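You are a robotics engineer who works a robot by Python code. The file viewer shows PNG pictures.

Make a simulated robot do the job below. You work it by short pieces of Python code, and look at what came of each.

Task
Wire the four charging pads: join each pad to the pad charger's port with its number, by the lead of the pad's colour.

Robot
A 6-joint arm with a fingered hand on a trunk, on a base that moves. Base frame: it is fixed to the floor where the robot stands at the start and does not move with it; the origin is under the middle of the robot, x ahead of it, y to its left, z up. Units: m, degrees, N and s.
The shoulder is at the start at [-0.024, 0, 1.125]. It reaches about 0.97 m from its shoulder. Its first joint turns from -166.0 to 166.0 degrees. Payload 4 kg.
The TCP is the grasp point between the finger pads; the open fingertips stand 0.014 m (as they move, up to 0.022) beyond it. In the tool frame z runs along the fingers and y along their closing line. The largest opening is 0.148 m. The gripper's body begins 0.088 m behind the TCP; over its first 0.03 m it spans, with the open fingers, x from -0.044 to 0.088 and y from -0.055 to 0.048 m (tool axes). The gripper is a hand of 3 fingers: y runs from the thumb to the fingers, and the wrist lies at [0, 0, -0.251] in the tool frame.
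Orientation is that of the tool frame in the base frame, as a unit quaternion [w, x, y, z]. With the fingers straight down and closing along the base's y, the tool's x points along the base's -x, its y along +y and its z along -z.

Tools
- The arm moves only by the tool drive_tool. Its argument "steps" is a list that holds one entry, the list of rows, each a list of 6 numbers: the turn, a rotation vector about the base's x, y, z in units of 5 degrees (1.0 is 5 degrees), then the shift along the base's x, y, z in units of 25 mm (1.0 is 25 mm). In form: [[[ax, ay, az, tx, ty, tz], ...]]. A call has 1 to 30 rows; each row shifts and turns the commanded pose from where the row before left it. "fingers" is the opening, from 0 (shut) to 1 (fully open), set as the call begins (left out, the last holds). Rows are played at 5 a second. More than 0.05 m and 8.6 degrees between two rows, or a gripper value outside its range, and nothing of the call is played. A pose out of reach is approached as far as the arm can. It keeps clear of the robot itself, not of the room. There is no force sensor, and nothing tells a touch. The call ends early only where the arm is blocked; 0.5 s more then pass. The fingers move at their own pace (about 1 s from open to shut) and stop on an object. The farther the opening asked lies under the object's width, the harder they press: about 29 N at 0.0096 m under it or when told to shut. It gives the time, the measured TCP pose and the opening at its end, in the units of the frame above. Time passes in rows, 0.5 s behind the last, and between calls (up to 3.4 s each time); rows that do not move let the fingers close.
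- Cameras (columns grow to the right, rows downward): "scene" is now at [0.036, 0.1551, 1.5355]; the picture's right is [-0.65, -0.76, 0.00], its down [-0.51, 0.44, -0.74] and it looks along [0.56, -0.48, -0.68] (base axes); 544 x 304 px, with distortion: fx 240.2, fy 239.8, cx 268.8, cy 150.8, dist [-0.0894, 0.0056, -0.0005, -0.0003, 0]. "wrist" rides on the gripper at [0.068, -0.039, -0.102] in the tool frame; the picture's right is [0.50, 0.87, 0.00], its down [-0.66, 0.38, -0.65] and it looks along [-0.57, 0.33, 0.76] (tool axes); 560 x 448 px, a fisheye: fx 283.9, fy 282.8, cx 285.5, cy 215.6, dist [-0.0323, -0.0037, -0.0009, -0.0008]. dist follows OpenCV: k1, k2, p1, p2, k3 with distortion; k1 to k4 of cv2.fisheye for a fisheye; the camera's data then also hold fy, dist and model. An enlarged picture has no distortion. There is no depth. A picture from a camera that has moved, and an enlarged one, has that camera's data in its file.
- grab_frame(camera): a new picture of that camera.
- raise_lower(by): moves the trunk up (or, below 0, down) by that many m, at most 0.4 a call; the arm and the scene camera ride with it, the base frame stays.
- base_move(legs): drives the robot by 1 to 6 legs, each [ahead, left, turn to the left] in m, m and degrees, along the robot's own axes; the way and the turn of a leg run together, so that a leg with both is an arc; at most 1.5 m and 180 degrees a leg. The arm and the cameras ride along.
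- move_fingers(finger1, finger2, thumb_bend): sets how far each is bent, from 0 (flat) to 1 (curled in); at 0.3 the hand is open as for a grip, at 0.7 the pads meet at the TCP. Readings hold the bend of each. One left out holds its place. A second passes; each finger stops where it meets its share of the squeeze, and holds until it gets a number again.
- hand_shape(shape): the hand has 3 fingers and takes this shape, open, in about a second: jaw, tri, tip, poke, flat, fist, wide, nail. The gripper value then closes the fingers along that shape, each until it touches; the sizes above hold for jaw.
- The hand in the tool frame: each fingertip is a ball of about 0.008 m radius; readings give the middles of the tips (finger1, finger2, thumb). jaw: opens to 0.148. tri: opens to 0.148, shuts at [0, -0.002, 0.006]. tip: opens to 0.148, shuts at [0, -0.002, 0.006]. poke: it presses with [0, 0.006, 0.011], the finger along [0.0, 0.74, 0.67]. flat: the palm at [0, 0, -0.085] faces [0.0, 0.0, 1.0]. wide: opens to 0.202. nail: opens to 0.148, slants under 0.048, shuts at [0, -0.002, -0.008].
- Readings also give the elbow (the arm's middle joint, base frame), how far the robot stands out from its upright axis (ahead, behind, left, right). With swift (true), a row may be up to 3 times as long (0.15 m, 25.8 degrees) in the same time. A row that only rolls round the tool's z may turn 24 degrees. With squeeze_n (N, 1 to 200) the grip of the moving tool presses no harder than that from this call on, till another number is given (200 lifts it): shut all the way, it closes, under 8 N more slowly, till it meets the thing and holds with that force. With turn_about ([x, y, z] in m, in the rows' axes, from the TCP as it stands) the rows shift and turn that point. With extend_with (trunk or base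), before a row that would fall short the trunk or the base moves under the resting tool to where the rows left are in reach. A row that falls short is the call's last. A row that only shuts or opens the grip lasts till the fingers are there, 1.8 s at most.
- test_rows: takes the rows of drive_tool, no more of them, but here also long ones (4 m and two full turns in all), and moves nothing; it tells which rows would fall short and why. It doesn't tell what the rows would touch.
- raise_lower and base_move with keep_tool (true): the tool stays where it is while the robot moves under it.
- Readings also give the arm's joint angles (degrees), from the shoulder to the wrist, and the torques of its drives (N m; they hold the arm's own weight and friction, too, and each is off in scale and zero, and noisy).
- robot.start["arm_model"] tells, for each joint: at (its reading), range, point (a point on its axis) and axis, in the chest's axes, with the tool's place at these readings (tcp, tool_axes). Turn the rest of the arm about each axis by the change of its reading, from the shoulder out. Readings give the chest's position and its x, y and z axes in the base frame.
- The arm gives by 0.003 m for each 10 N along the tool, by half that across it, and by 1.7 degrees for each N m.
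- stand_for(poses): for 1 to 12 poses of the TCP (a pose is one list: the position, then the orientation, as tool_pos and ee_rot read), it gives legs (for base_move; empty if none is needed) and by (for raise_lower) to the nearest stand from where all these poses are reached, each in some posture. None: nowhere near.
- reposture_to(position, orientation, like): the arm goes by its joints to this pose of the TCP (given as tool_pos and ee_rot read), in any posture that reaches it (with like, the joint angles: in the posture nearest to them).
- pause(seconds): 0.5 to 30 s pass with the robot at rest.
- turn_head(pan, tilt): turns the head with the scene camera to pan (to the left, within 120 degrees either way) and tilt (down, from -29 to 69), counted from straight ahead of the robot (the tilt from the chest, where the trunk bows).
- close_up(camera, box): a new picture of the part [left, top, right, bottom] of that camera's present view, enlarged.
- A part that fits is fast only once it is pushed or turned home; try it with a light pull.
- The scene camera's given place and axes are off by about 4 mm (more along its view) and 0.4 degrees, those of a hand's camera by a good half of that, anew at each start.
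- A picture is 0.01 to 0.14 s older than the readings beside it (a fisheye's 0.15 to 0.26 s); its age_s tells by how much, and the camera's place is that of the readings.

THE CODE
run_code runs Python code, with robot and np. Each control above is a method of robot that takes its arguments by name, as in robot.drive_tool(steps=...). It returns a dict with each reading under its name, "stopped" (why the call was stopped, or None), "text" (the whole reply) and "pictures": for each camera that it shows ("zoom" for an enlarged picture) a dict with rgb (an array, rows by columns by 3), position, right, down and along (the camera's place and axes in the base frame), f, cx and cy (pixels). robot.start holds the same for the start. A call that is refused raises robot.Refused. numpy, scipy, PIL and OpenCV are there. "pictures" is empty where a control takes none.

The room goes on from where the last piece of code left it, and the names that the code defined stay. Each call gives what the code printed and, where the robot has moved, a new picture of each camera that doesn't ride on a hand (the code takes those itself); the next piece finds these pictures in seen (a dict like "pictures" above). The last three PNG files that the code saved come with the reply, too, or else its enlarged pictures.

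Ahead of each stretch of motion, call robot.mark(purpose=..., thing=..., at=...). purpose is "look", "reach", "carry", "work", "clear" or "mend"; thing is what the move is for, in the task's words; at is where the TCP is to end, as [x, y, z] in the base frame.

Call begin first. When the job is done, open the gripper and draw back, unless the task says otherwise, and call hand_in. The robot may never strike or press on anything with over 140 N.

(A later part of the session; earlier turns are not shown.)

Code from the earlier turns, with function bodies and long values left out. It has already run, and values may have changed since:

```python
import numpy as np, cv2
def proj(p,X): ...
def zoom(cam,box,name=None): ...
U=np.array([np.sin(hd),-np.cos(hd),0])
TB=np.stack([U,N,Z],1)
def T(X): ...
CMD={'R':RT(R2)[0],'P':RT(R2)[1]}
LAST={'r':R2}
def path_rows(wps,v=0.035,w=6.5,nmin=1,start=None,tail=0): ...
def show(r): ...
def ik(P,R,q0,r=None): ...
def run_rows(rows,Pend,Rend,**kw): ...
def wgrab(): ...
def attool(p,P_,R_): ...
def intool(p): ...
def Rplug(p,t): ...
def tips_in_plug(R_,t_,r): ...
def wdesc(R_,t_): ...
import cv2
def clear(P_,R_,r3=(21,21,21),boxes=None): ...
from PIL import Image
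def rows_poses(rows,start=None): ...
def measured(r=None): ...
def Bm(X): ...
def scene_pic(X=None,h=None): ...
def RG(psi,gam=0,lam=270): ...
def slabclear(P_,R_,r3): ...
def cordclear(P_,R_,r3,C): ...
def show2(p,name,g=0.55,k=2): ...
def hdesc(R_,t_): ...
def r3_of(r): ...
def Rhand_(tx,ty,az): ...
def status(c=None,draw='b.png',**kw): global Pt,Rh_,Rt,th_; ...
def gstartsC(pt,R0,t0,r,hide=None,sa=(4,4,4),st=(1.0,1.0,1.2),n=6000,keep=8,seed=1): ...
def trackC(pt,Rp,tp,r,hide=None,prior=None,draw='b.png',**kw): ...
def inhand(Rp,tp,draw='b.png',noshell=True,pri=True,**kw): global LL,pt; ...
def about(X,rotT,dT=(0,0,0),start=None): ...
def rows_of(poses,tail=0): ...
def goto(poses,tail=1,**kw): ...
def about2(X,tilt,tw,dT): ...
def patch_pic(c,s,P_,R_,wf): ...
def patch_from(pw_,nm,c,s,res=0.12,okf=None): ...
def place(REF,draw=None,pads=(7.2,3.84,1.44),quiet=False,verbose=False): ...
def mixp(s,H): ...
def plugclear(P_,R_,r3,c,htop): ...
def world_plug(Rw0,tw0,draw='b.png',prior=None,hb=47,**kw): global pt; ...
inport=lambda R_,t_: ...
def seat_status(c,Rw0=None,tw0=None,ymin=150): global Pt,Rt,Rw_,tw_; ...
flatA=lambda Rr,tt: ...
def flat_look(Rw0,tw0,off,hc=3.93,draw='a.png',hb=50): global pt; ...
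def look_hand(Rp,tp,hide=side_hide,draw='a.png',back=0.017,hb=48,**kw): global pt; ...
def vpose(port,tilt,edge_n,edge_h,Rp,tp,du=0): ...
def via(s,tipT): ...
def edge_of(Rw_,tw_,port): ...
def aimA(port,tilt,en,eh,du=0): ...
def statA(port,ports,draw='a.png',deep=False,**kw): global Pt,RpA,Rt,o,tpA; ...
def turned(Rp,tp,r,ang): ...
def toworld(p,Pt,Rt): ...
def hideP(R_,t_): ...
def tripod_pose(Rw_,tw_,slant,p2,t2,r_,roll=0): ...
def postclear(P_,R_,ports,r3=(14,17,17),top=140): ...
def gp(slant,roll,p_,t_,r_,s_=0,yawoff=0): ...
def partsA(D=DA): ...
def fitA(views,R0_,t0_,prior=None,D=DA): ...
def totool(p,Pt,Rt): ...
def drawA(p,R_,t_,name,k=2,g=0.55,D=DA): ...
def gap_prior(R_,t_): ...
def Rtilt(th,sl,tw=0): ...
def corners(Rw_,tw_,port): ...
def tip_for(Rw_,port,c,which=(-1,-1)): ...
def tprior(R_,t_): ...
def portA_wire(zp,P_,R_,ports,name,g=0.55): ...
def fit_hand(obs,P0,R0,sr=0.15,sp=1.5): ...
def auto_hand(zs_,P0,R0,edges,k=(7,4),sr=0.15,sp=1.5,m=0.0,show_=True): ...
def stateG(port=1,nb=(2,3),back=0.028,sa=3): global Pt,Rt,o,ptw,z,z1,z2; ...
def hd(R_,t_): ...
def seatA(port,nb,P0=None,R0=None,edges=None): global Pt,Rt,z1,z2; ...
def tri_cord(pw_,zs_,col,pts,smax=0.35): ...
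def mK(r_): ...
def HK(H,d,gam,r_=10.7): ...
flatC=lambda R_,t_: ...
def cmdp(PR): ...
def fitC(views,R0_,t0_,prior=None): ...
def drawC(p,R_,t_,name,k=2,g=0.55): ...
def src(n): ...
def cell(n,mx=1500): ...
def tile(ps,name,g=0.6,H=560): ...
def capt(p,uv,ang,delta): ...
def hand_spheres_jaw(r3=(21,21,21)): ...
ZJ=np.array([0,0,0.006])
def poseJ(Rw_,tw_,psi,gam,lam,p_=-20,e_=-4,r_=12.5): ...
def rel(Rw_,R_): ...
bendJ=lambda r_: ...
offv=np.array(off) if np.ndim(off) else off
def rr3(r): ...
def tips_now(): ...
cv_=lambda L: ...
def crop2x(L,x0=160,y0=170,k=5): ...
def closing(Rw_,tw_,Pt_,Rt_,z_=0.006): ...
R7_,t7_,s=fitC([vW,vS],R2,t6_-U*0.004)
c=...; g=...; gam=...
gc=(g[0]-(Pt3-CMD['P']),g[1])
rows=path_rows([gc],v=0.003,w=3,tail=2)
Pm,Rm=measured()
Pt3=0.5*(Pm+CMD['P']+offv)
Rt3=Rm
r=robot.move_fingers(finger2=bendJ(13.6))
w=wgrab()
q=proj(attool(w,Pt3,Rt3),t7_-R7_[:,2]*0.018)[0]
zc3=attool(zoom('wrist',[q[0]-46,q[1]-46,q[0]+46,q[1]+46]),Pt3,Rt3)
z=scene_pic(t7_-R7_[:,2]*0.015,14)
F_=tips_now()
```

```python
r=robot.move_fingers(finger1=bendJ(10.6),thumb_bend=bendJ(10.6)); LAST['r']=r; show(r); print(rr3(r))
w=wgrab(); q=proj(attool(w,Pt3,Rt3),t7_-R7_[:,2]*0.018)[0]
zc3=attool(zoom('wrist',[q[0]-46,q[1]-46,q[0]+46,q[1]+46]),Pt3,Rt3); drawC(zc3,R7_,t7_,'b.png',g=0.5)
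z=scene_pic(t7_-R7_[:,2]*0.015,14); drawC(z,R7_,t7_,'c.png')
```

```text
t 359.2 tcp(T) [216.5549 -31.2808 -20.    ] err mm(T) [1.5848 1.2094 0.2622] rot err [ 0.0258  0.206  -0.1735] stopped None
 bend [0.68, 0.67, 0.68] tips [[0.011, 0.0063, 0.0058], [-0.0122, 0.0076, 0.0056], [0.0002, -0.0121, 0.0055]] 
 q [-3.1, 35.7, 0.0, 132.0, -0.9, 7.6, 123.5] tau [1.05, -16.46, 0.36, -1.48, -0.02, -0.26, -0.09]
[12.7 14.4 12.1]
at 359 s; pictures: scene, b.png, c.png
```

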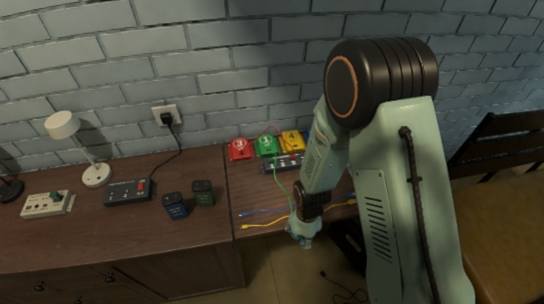

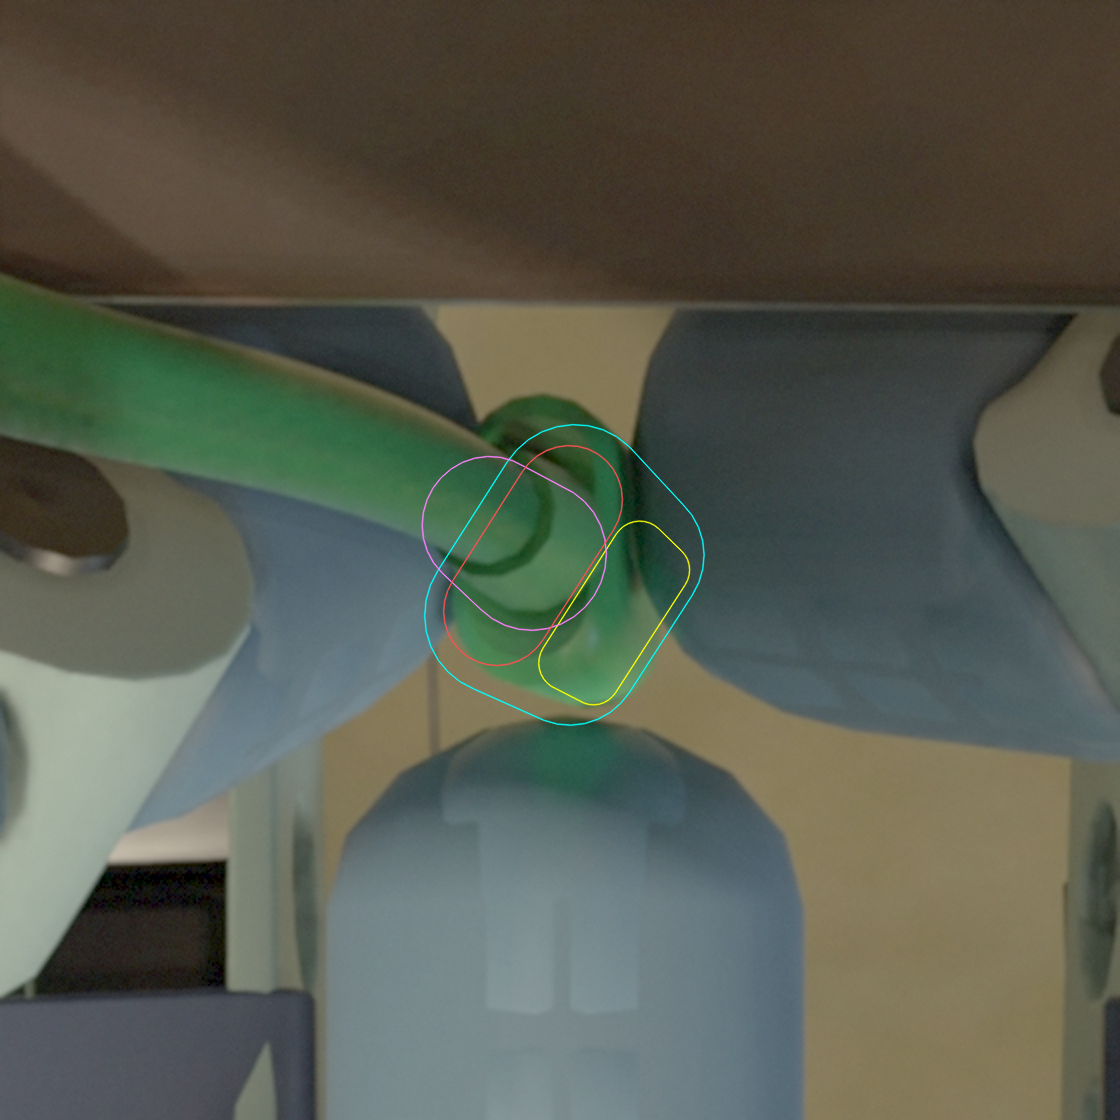

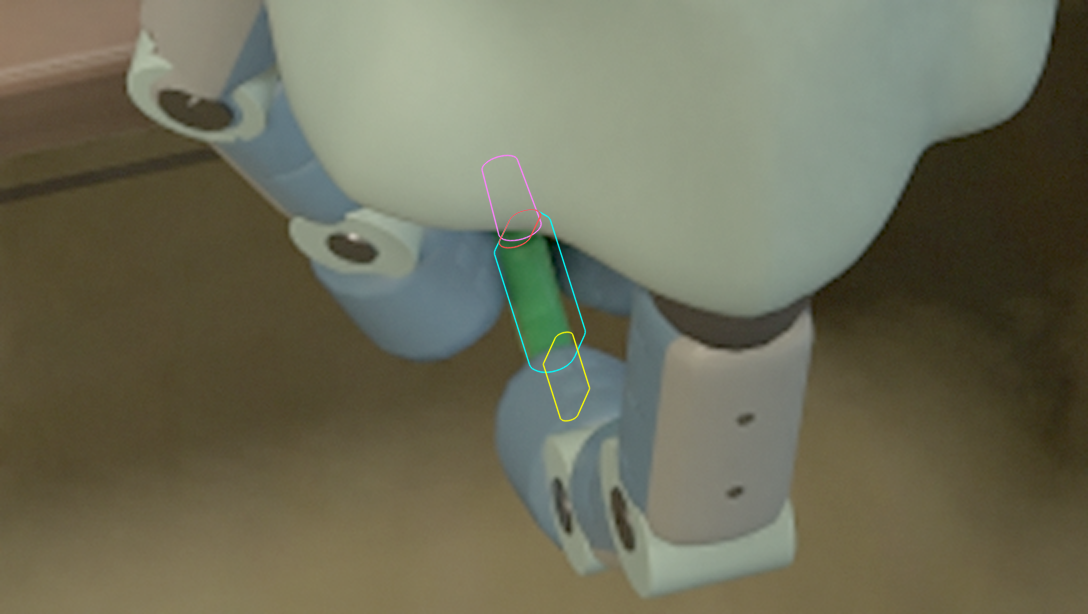

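```python
r=robot.move_fingers(finger1=bendJ(10.0),finger2=bendJ(9.8),thumb_bend=bendJ(10.0)); LAST['r']=r; show(r); print(rr3(r))
w=wgrab(); q=proj(intool(w),ZJ)[0]
pt=intool(zoom('wrist',[q[0]-46,q[1]-50,q[0]+46,q[1]+42])); show2(pt,'b.png',0.5)
z=scene_pic(t7_-R7_[:,2]*0.015,14); show2(z,'c.png')
```

```text
t 360.4 tcp(T) [216.5256 -31.1852 -20.    ] err mm(T) [1.5555 1.305  0.2622] rot err [ 0.0258  0.206  -0.1735] stopped None
 bend [0.68, 0.69, 0.69] tips [[0.0087, 0.0066, 0.0067], [-0.0077, 0.0035, 0.0065], [-0.0007, -0.0103, 0.0059]] 
 q [-3.1, 35.7, 0.0, 132.0, -0.9, 7.6, 123.5] tau [0.99, -17.11, 0.0, -1.03, -0.01, -0.19, -0.07]
[10.9  8.5 10.3]
at 361 s; pictures: scene, b.png, c.png
```

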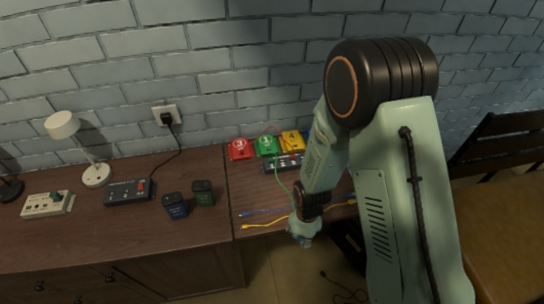

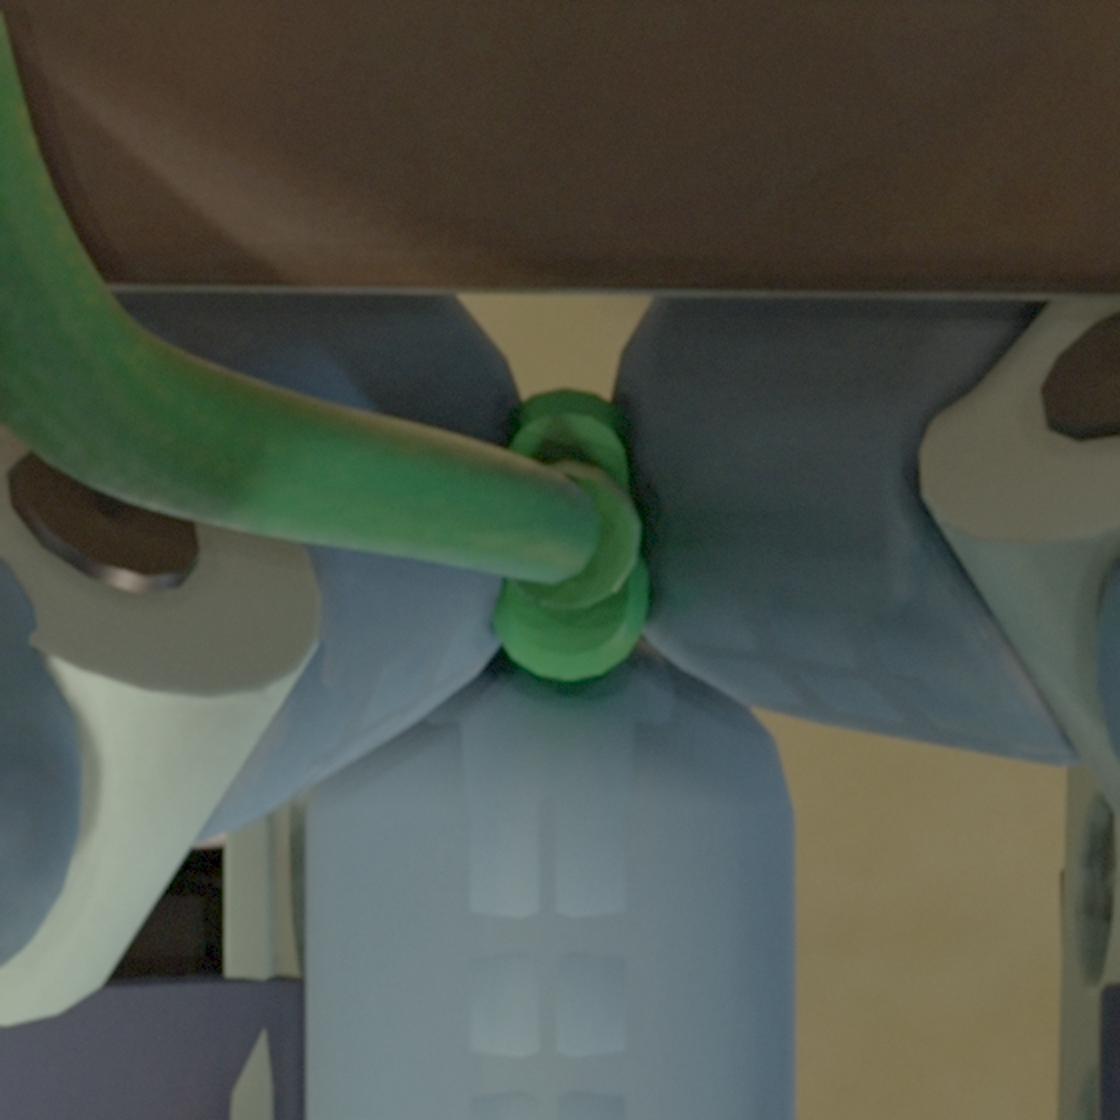

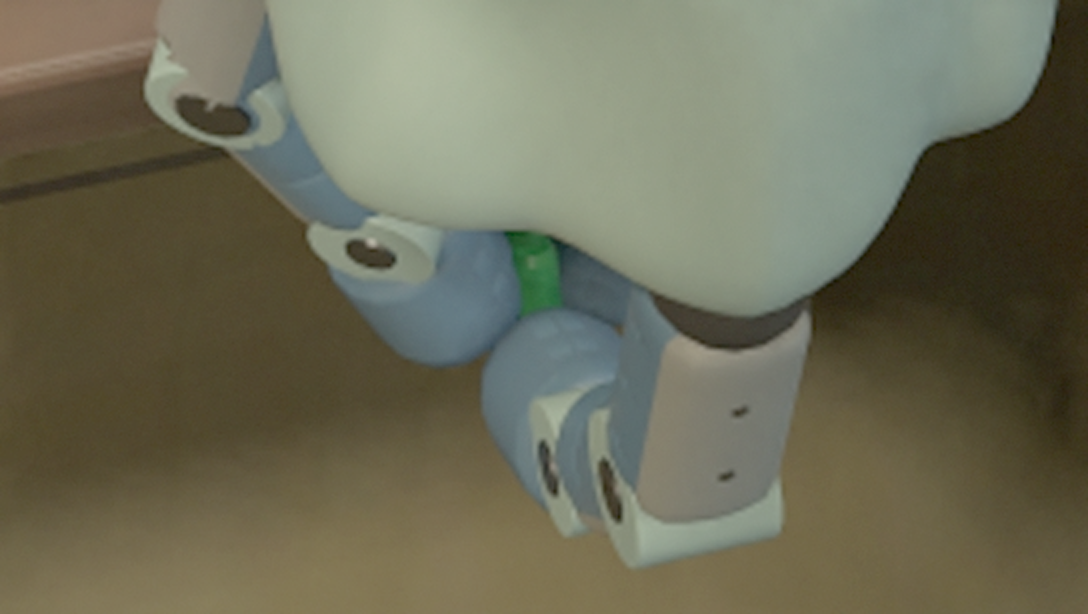

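```python
w=wgrab(); q=proj(intool(w),ZJ)[0]
pt=intool(zoom('wrist',[q[0]-46,q[1]-50,q[0]+46,q[1]+42]))
im=(255*(pt['rgb']/255.)**0.5).astype(np.uint8)[150:380,165:395]; Image.fromarray(cv2.resize(im,None,fx=5,fy=5,interpolation=cv2.INTER_CUBIC)).save('a.png')
z=scene_pic(t7_-R7_[:,2]*0.015,14); show2(z,'c.png'); show2(w,'b.png',0.6)
F_=tips_now(); print((F_*1000).round(1),np.hypot(*F_[:,:2].T)*1000)
```

```text
[[11.1  5.3  7. ]
 [-6.9  4.3  6. ]
 [ 1.1 -9.7  6. ]] [12.2666  8.0811  9.7443]
at 361 s; pictures: scene, a.png, c.png, b.png
```

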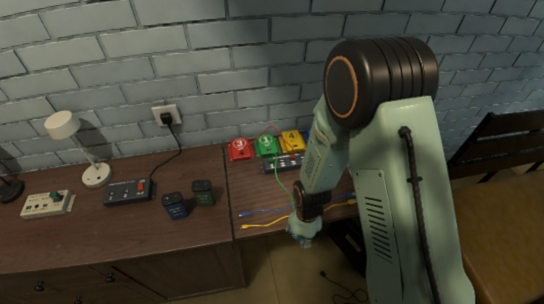

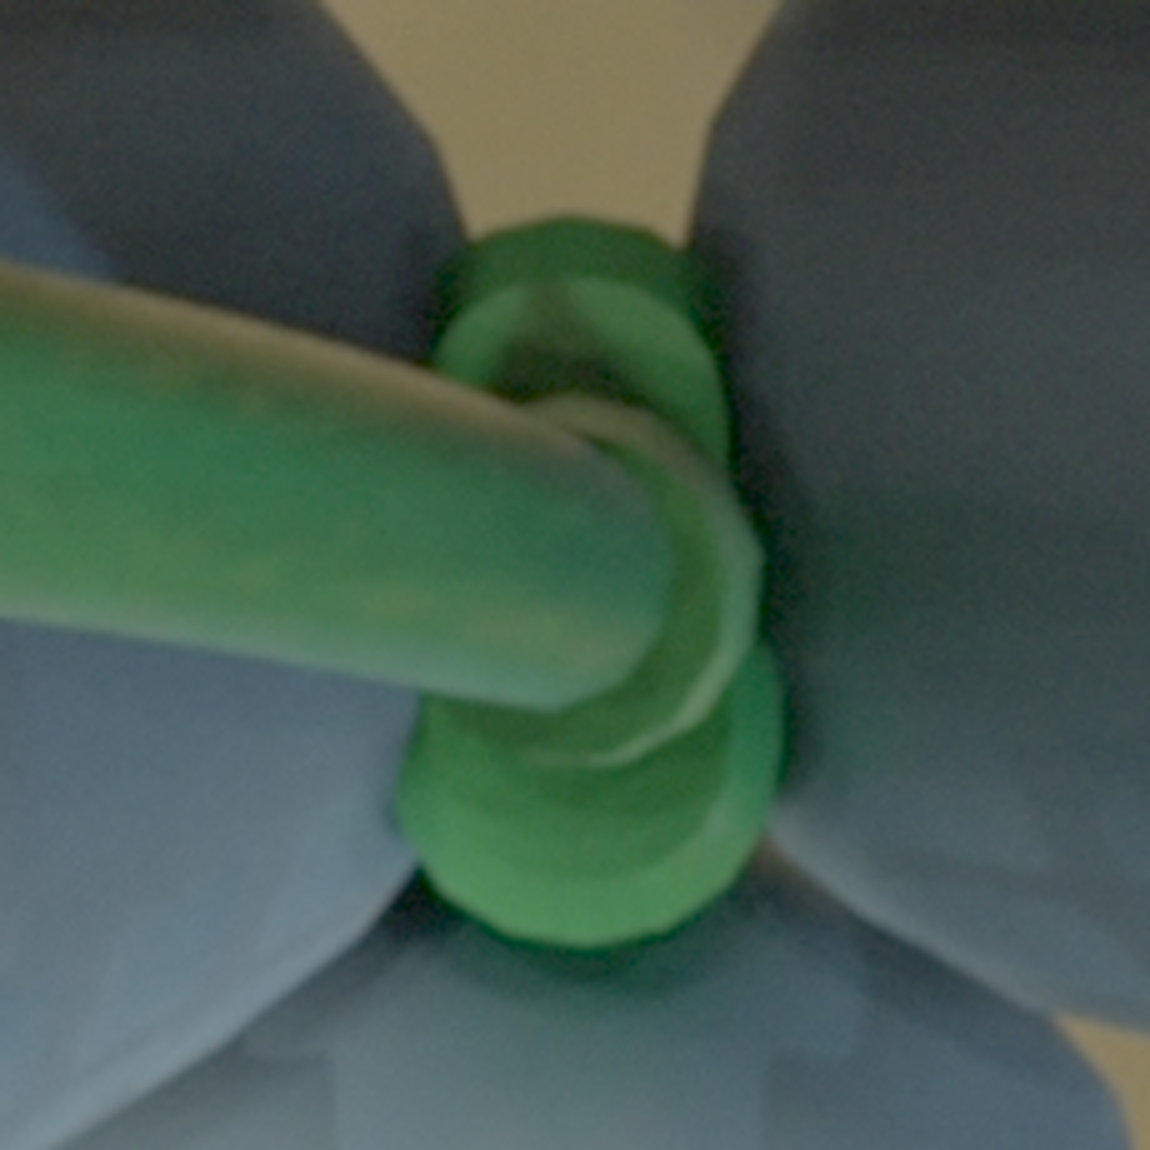

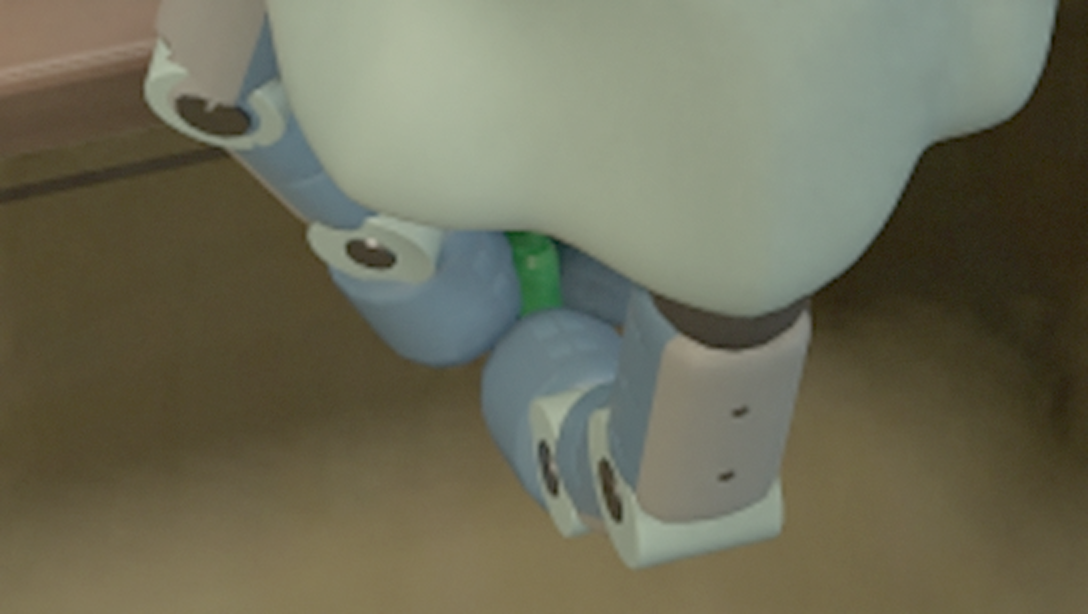

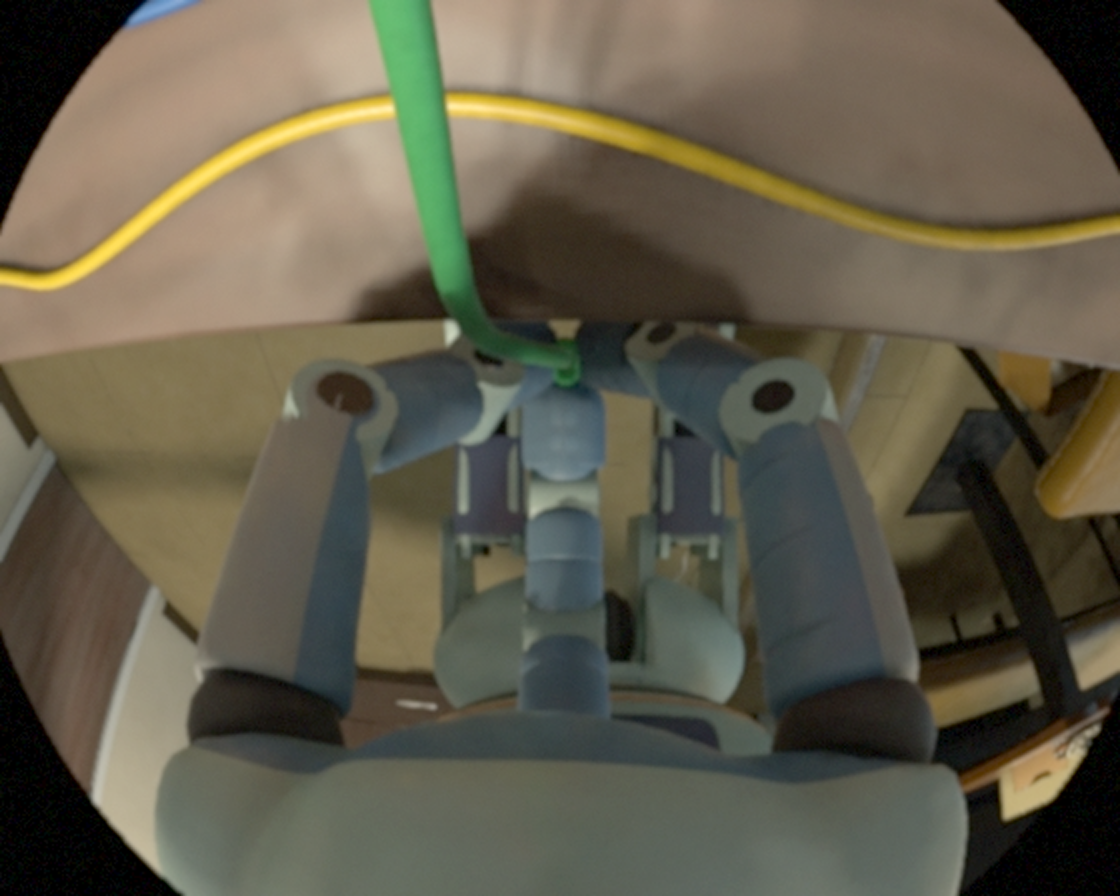

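```python
c2=lambda L:crop2x(L,165,150)
ptw=toworld(pt,Pt3,Rt3)
vW=(ptw,{'body':c2([(470,238),(570,214),(680,243),(397,800),(425,875),(500,930),(590,948),(680,925),(755,850),(783,760),(780,680)]),'end':c2([(720,570),(715,660),(670,725),(600,757),(690,485)]),'rear':c2([(470,315),(560,277),(660,300),(705,360),(470,840),(560,877),(660,860),(705,800)])},1.0)
vS=(z,{'body':[(514,260),(522,305),(559,270),(561,305),(535,248)]},1.5)
R0_=Rplug(TB@np.array([0,-0.6,-0.8]),U); best=None
R8_,t8_,s=fitC([vW,vS],R0_,t7_); print(wdesc(R8_,t8_),s.sd.round(2),round(s.cost,1),rel(R8_,Rt3))
im=drawC(ptw,R8_,t8_,None,g=0.5)
Fr=np.array(LAST['r']['fingertips'])
for X in Fr:
    c=(proj(pt,X)[0]+.5)*2-.5; rad=2*pt['f']*0.008/np.linalg.norm(X-pt['position']); cv2.circle(im,tuple(int(v) for v in c),int(rad),(255,255,255),1); cv2.circle(im,tuple(int(v) for v in c),4,(255,255,255),-1)
Image.fromarray(im).save('a.png'); drawC(z,R8_,t8_,'c.png')
print(tips_in_plug(Rt3.T@R8_,Rt3.T@(t8_-Pt3),LAST['r']).round(1)); print(hdesc(Rt3.T@R8_,Rt3.T@(t8_-Pt3)))
```

```text
tip [216.31 -38.22 -41.31] axis [ 0.017 -0.586 -0.81 ] (yaw -88.3) top [1.    0.028 0.001] [0.37 0.18 0.5  0.61 0.36 0.66] 20.6 (np.float64(32.9), np.float64(1.0), np.float64(-0.9))
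[[  0.1  10.  -17.8]
 [-10.5  -1.2 -11.3]
 [  0.2  -9.3 -19. ]]
tool tip [-4.76  3.21 21.69] axis tilt x -27.51 y 16.63 normal az 58.8
at 361 s; pictures: a.png, c.png
```

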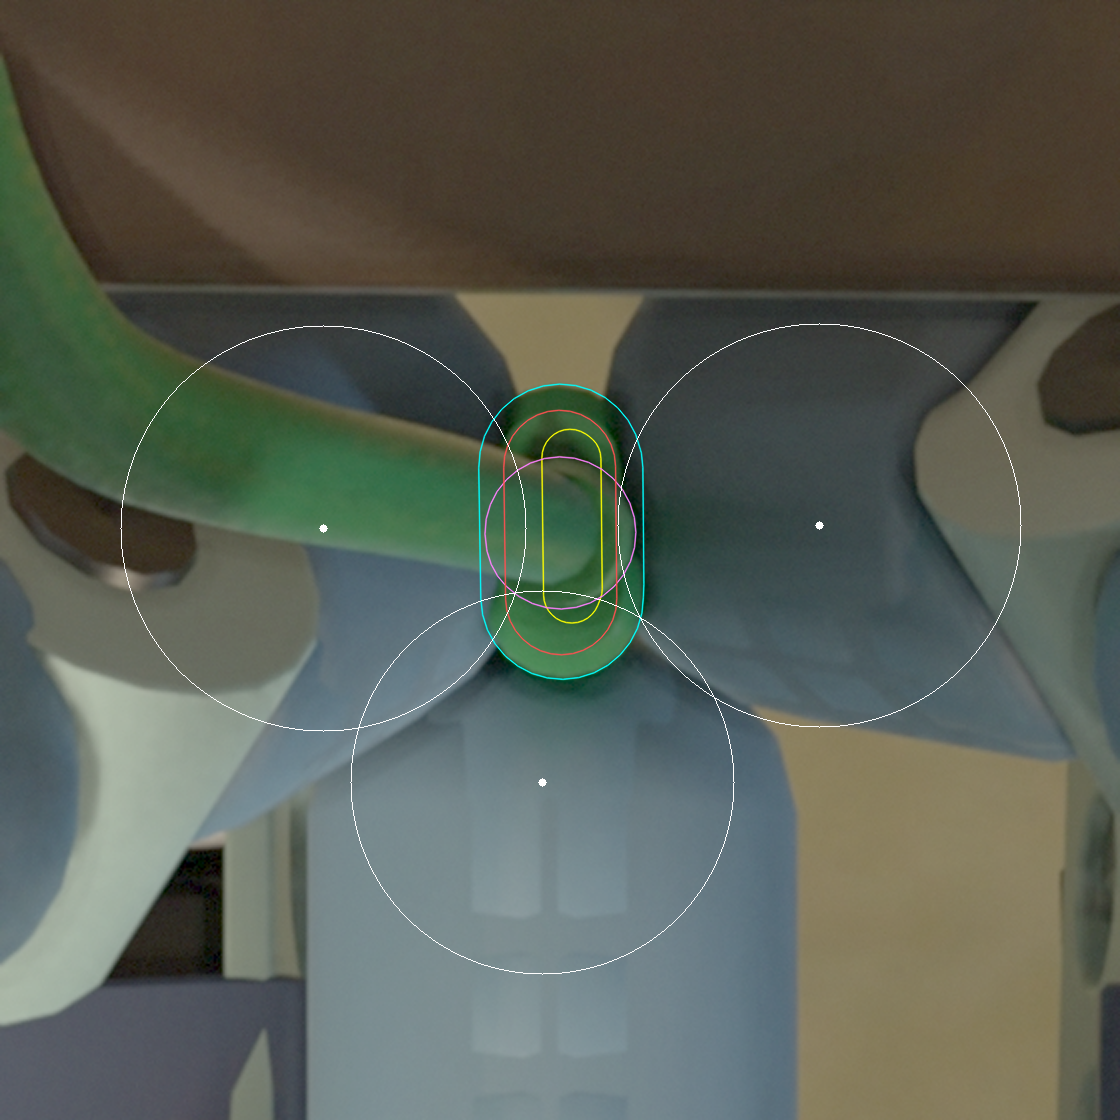

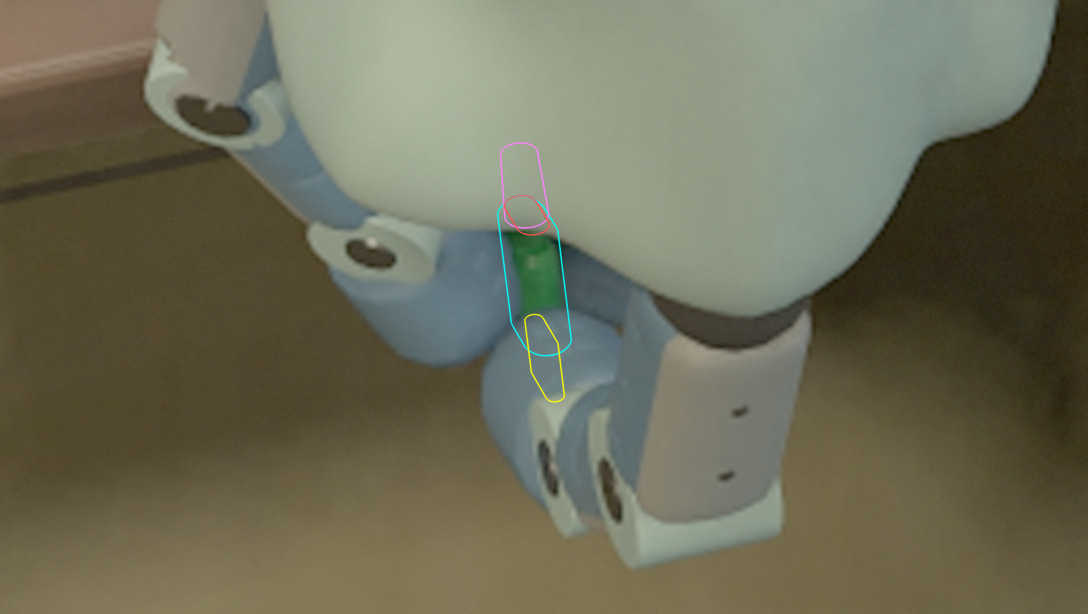

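```python
def HJ(H,psi,gam=0,lam=0): R_=RG(psi,gam,lam); return (Bm(H)[0]-R_@ZJ,R_)
RpC=Rt3.T@R8_; tpC=Rt3.T@(t8_-Pt3)+RpC[:,2]*0.002
redC=np.array([[259.5,246.3,63],[262,252,82],[277,280,98],[262,330,100],[215,362,82],[170,365,58],[133,360,45],[100,335,42],[79,318.5,40]],float)
sp=scene_pic(Bm([170,300,60])[0],48); im=cv2.resize((255*(sp['rgb']/255.)**0.7).astype(np.uint8),None,fx=2,fy=2)
for q in proj(sp,Bm(redC)): cv2.circle(im,tuple(int(v*2) for v in q),5,(0,255,255),2)
Image.fromarray(im).save('a.png')
wps=[HJ([215.5,-34,5],32,6,80),HJ([218,-5,50],45,8,60),HJ([222,80,85],80,10,20),HJ([216,190,105],112,14,0),HJ([205,270,100],120,18,0),HJ([200,316,74],120,20,0)]
rows=path_rows(wps,v=0.022,w=7,tail=3); print(len(rows)); q=np.array(LAST['r']['joint angles'])
for P_,R_ in rows_poses(rows)[:-3]:
    q,e=ik(P_,R_,q); r3=(11,9,11); print((T(P_+R_@ZJ)*1000).round(0),slabclear(P_,R_,r3),cordclear(P_,R_,r3,redC),postclear(P_,R_,(1,3),r3,top=90),clear(P_,R_,r3).get('wall',''),q,e if e>0.001 else '')
```

```text
25
[215. -33. -18.] (7.4, 5) (175.5, 62) {1: (172, 172), 3: (173, 174)}  [ -3.2  34.5   0.  131.9   0.4   9.8 121.7] 
[216. -32.   1.] (12.1, 5) (174.2, 62) {1: (172, 169), 3: (173, 170)}  [ -2.6  31.8   0.  131.3   3.5  14.6 116.5] 
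[216. -24.  20.] (18.3, 0) (170.6, 62) {1: (169, 163), 3: (170, 164)}  [ -1.7  29.3   0.  129.8   5.9  19.6 109.5] 
[217. -13.  38.] (28.6, 0) (166.1, 62) {1: (165, 155), 3: (167, 158)}  [ -0.7  27.4   0.  127.6   7.8  24.1 101.6] 
[218.   1.  51.] (41.1, 0) (161.9, 62) {1: (161, 147), 3: (165, 153)}  [  0.1  26.3   0.  125.3   9.2  27.5  94. ] 
[219.  17.  59.] (48.9, 0) (158.2, 62) {1: (157, 140), 3: (163, 149)}  [  0.7  26.2   0.  123.   10.5  29.5  85.7] 
[220.  33.  66.] (55.6, 0) (156.3, 62) {1: (154, 134), 3: (163, 147)}  [  1.4  26.3   0.  120.5  12.   31.3  77.2] 
[221.  49.  72.] (62.4, 0) (149.1, 12) {1: (153, 131), 3: (149, 143)}  [  2.1  26.7   0.  117.9  13.4  33.2  68.9] 
[221.  65.  79.] (69.2, 0) (135.2, 12) {1: (145, 129), 3: (137, 127)}  [  2.8  27.1   0.  115.   14.8  35.4  60.7] 
[222.  83.  85.] (75.3, 0) (120.8, 12) {1: (132, 122), 3: (124, 112)}  [  3.3  28.    0.  111.8  15.9  37.5  53. ] 
[221. 103.  89.] (79.5, 19) (105.8, 12) {1: (116, 105), 3: (112, 97)}  [  3.5  29.2   0.  108.2  16.7  39.4  46.2] 
[220. 125.  93.] (83.1, 19) (92.6, 12) {1: (99, 89), 3: (98, 83)}  [  3.6  30.7   0.  104.3  17.4  41.3  39.7] 
[218. 146.  97.] (86.7, 19) (83.0, 12) {1: (85, 73), 3: (86, 73)}  [  3.8  32.3   0.  100.1  18.1  43.3  33.3] 
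[217. 167. 101.] (90.3, 19) (71.4, 5) {1: (73, 56), 3: (78, 62)}  [ 4.  34.2  0.  95.7 18.9 45.6 26.9] 
[216. 189. 104.] (92.9, 19) (62.9, 5) {1: (62, 42), 3: (68, 54)}  [ 4.2 36.3  0.  90.9 19.6 48.1 21.4] 
[213. 210. 104.] (92.8, 19) (45.6, 24) {1: (50, 31), 3: (56, 36)}  [ 4.2 39.   0.  85.6 20.2 50.8 18.4] 
[210. 231. 102.] (91.3, 19) (30.9, 24) {1: (44, 19), 3: (48, 21)}  [ 4.2 42.1  0.  79.7 20.8 53.6 16.7] 
[207. 253. 101.] (89.8, 19) (25.0, 24) {1: (41, 15), 3: (46, 18)}  [ 4.2 45.4  0.  73.4 21.2 56.8 15.2] 
[205. 273.  97.] (85.2, 19) (22.6, 31) {1: (38, 17), 3: (46, 27)}  [ 4.2 49.2  0.  66.7 21.7 59.9 14.4] 
[203. 292.  88.] (76.0, 19) (11.6, 31) {1: (40, 26), 3: (50, 40)}  [ 4.2 53.5  0.  59.6 22.  62.6 14.8] 
[201. 309.  78.] (66.6, 19) (1.6, 31) {1: (47, 35), 3: (58, 50)}  [ 4.2 57.7  0.  52.7 22.3 65.4 15.7] 
[200. 316.  74.] (62.3, 19) (-2.4, 31) {1: (52, 37), 3: (63, 56)}  [ 4.2 59.8  0.  49.1 22.4 66.8 16.2]
at 361 s; pictures: a.png
```

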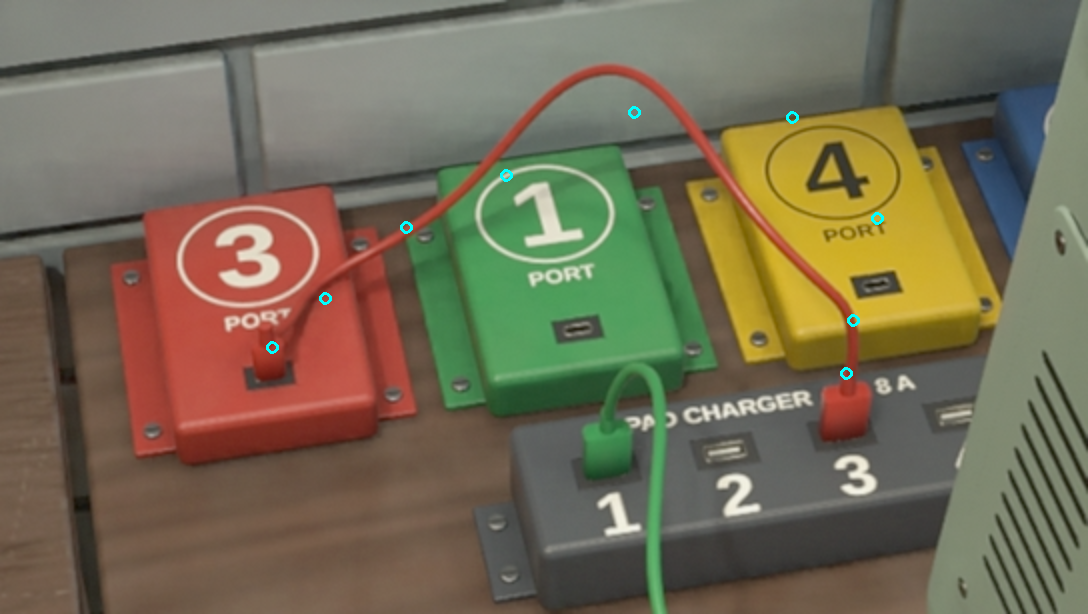

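```python
wps=[HJ([215.5,-34,5],32,6,80),HJ([218,-5,50],45,8,60),HJ([222,80,85],82,10,20),HJ([218,175,100],114,14,0)]
rows=path_rows(wps,v=0.022,w=7,tail=2)
robot.mark(purpose='carry',thing='green lead, small plug to pad 1',at=[float(x) for x in HJ([190,318.5,38],120,20,0)[0]])
r=run_rows(rows,*wps[-1]); print(rr3(r))
w=wgrab(); show2(w,'a.png',0.6); q=proj(intool(w),ZJ)[0]
pt=intool(zoom('wrist',[q[0]-46,q[1]-50,q[0]+46,q[1]+42])); show2(pt,'b.png',0.5)
sp=scene_pic(Bm([170,250,60])[0],70); show2(sp,'c.png',0.7)
```

```text
t 364.6 tcp(T) [221.447  175.3796 104.3   ] err mm(T) [ 1.9955  0.3796 -1.5218] rot err [ 0.1387 -0.1913 -0.2567] stopped None
 bend [0.68, 0.7, 0.69] tips [[0.0107, 0.0043, 0.0066], [-0.0066, 0.0043, 0.0068], [-0.0007, -0.0103, 0.0059]] 
 q [4.7, 35.1, 0.0, 94.2, 20.2, 45.9, 16.9] tau [1.4, -20.53, 0.18, -5.3, 0.13, -0.11, -0.06]
[11.5  7.9 10.3]
at 365 s; pictures: scene, a.png, b.png, c.png
```

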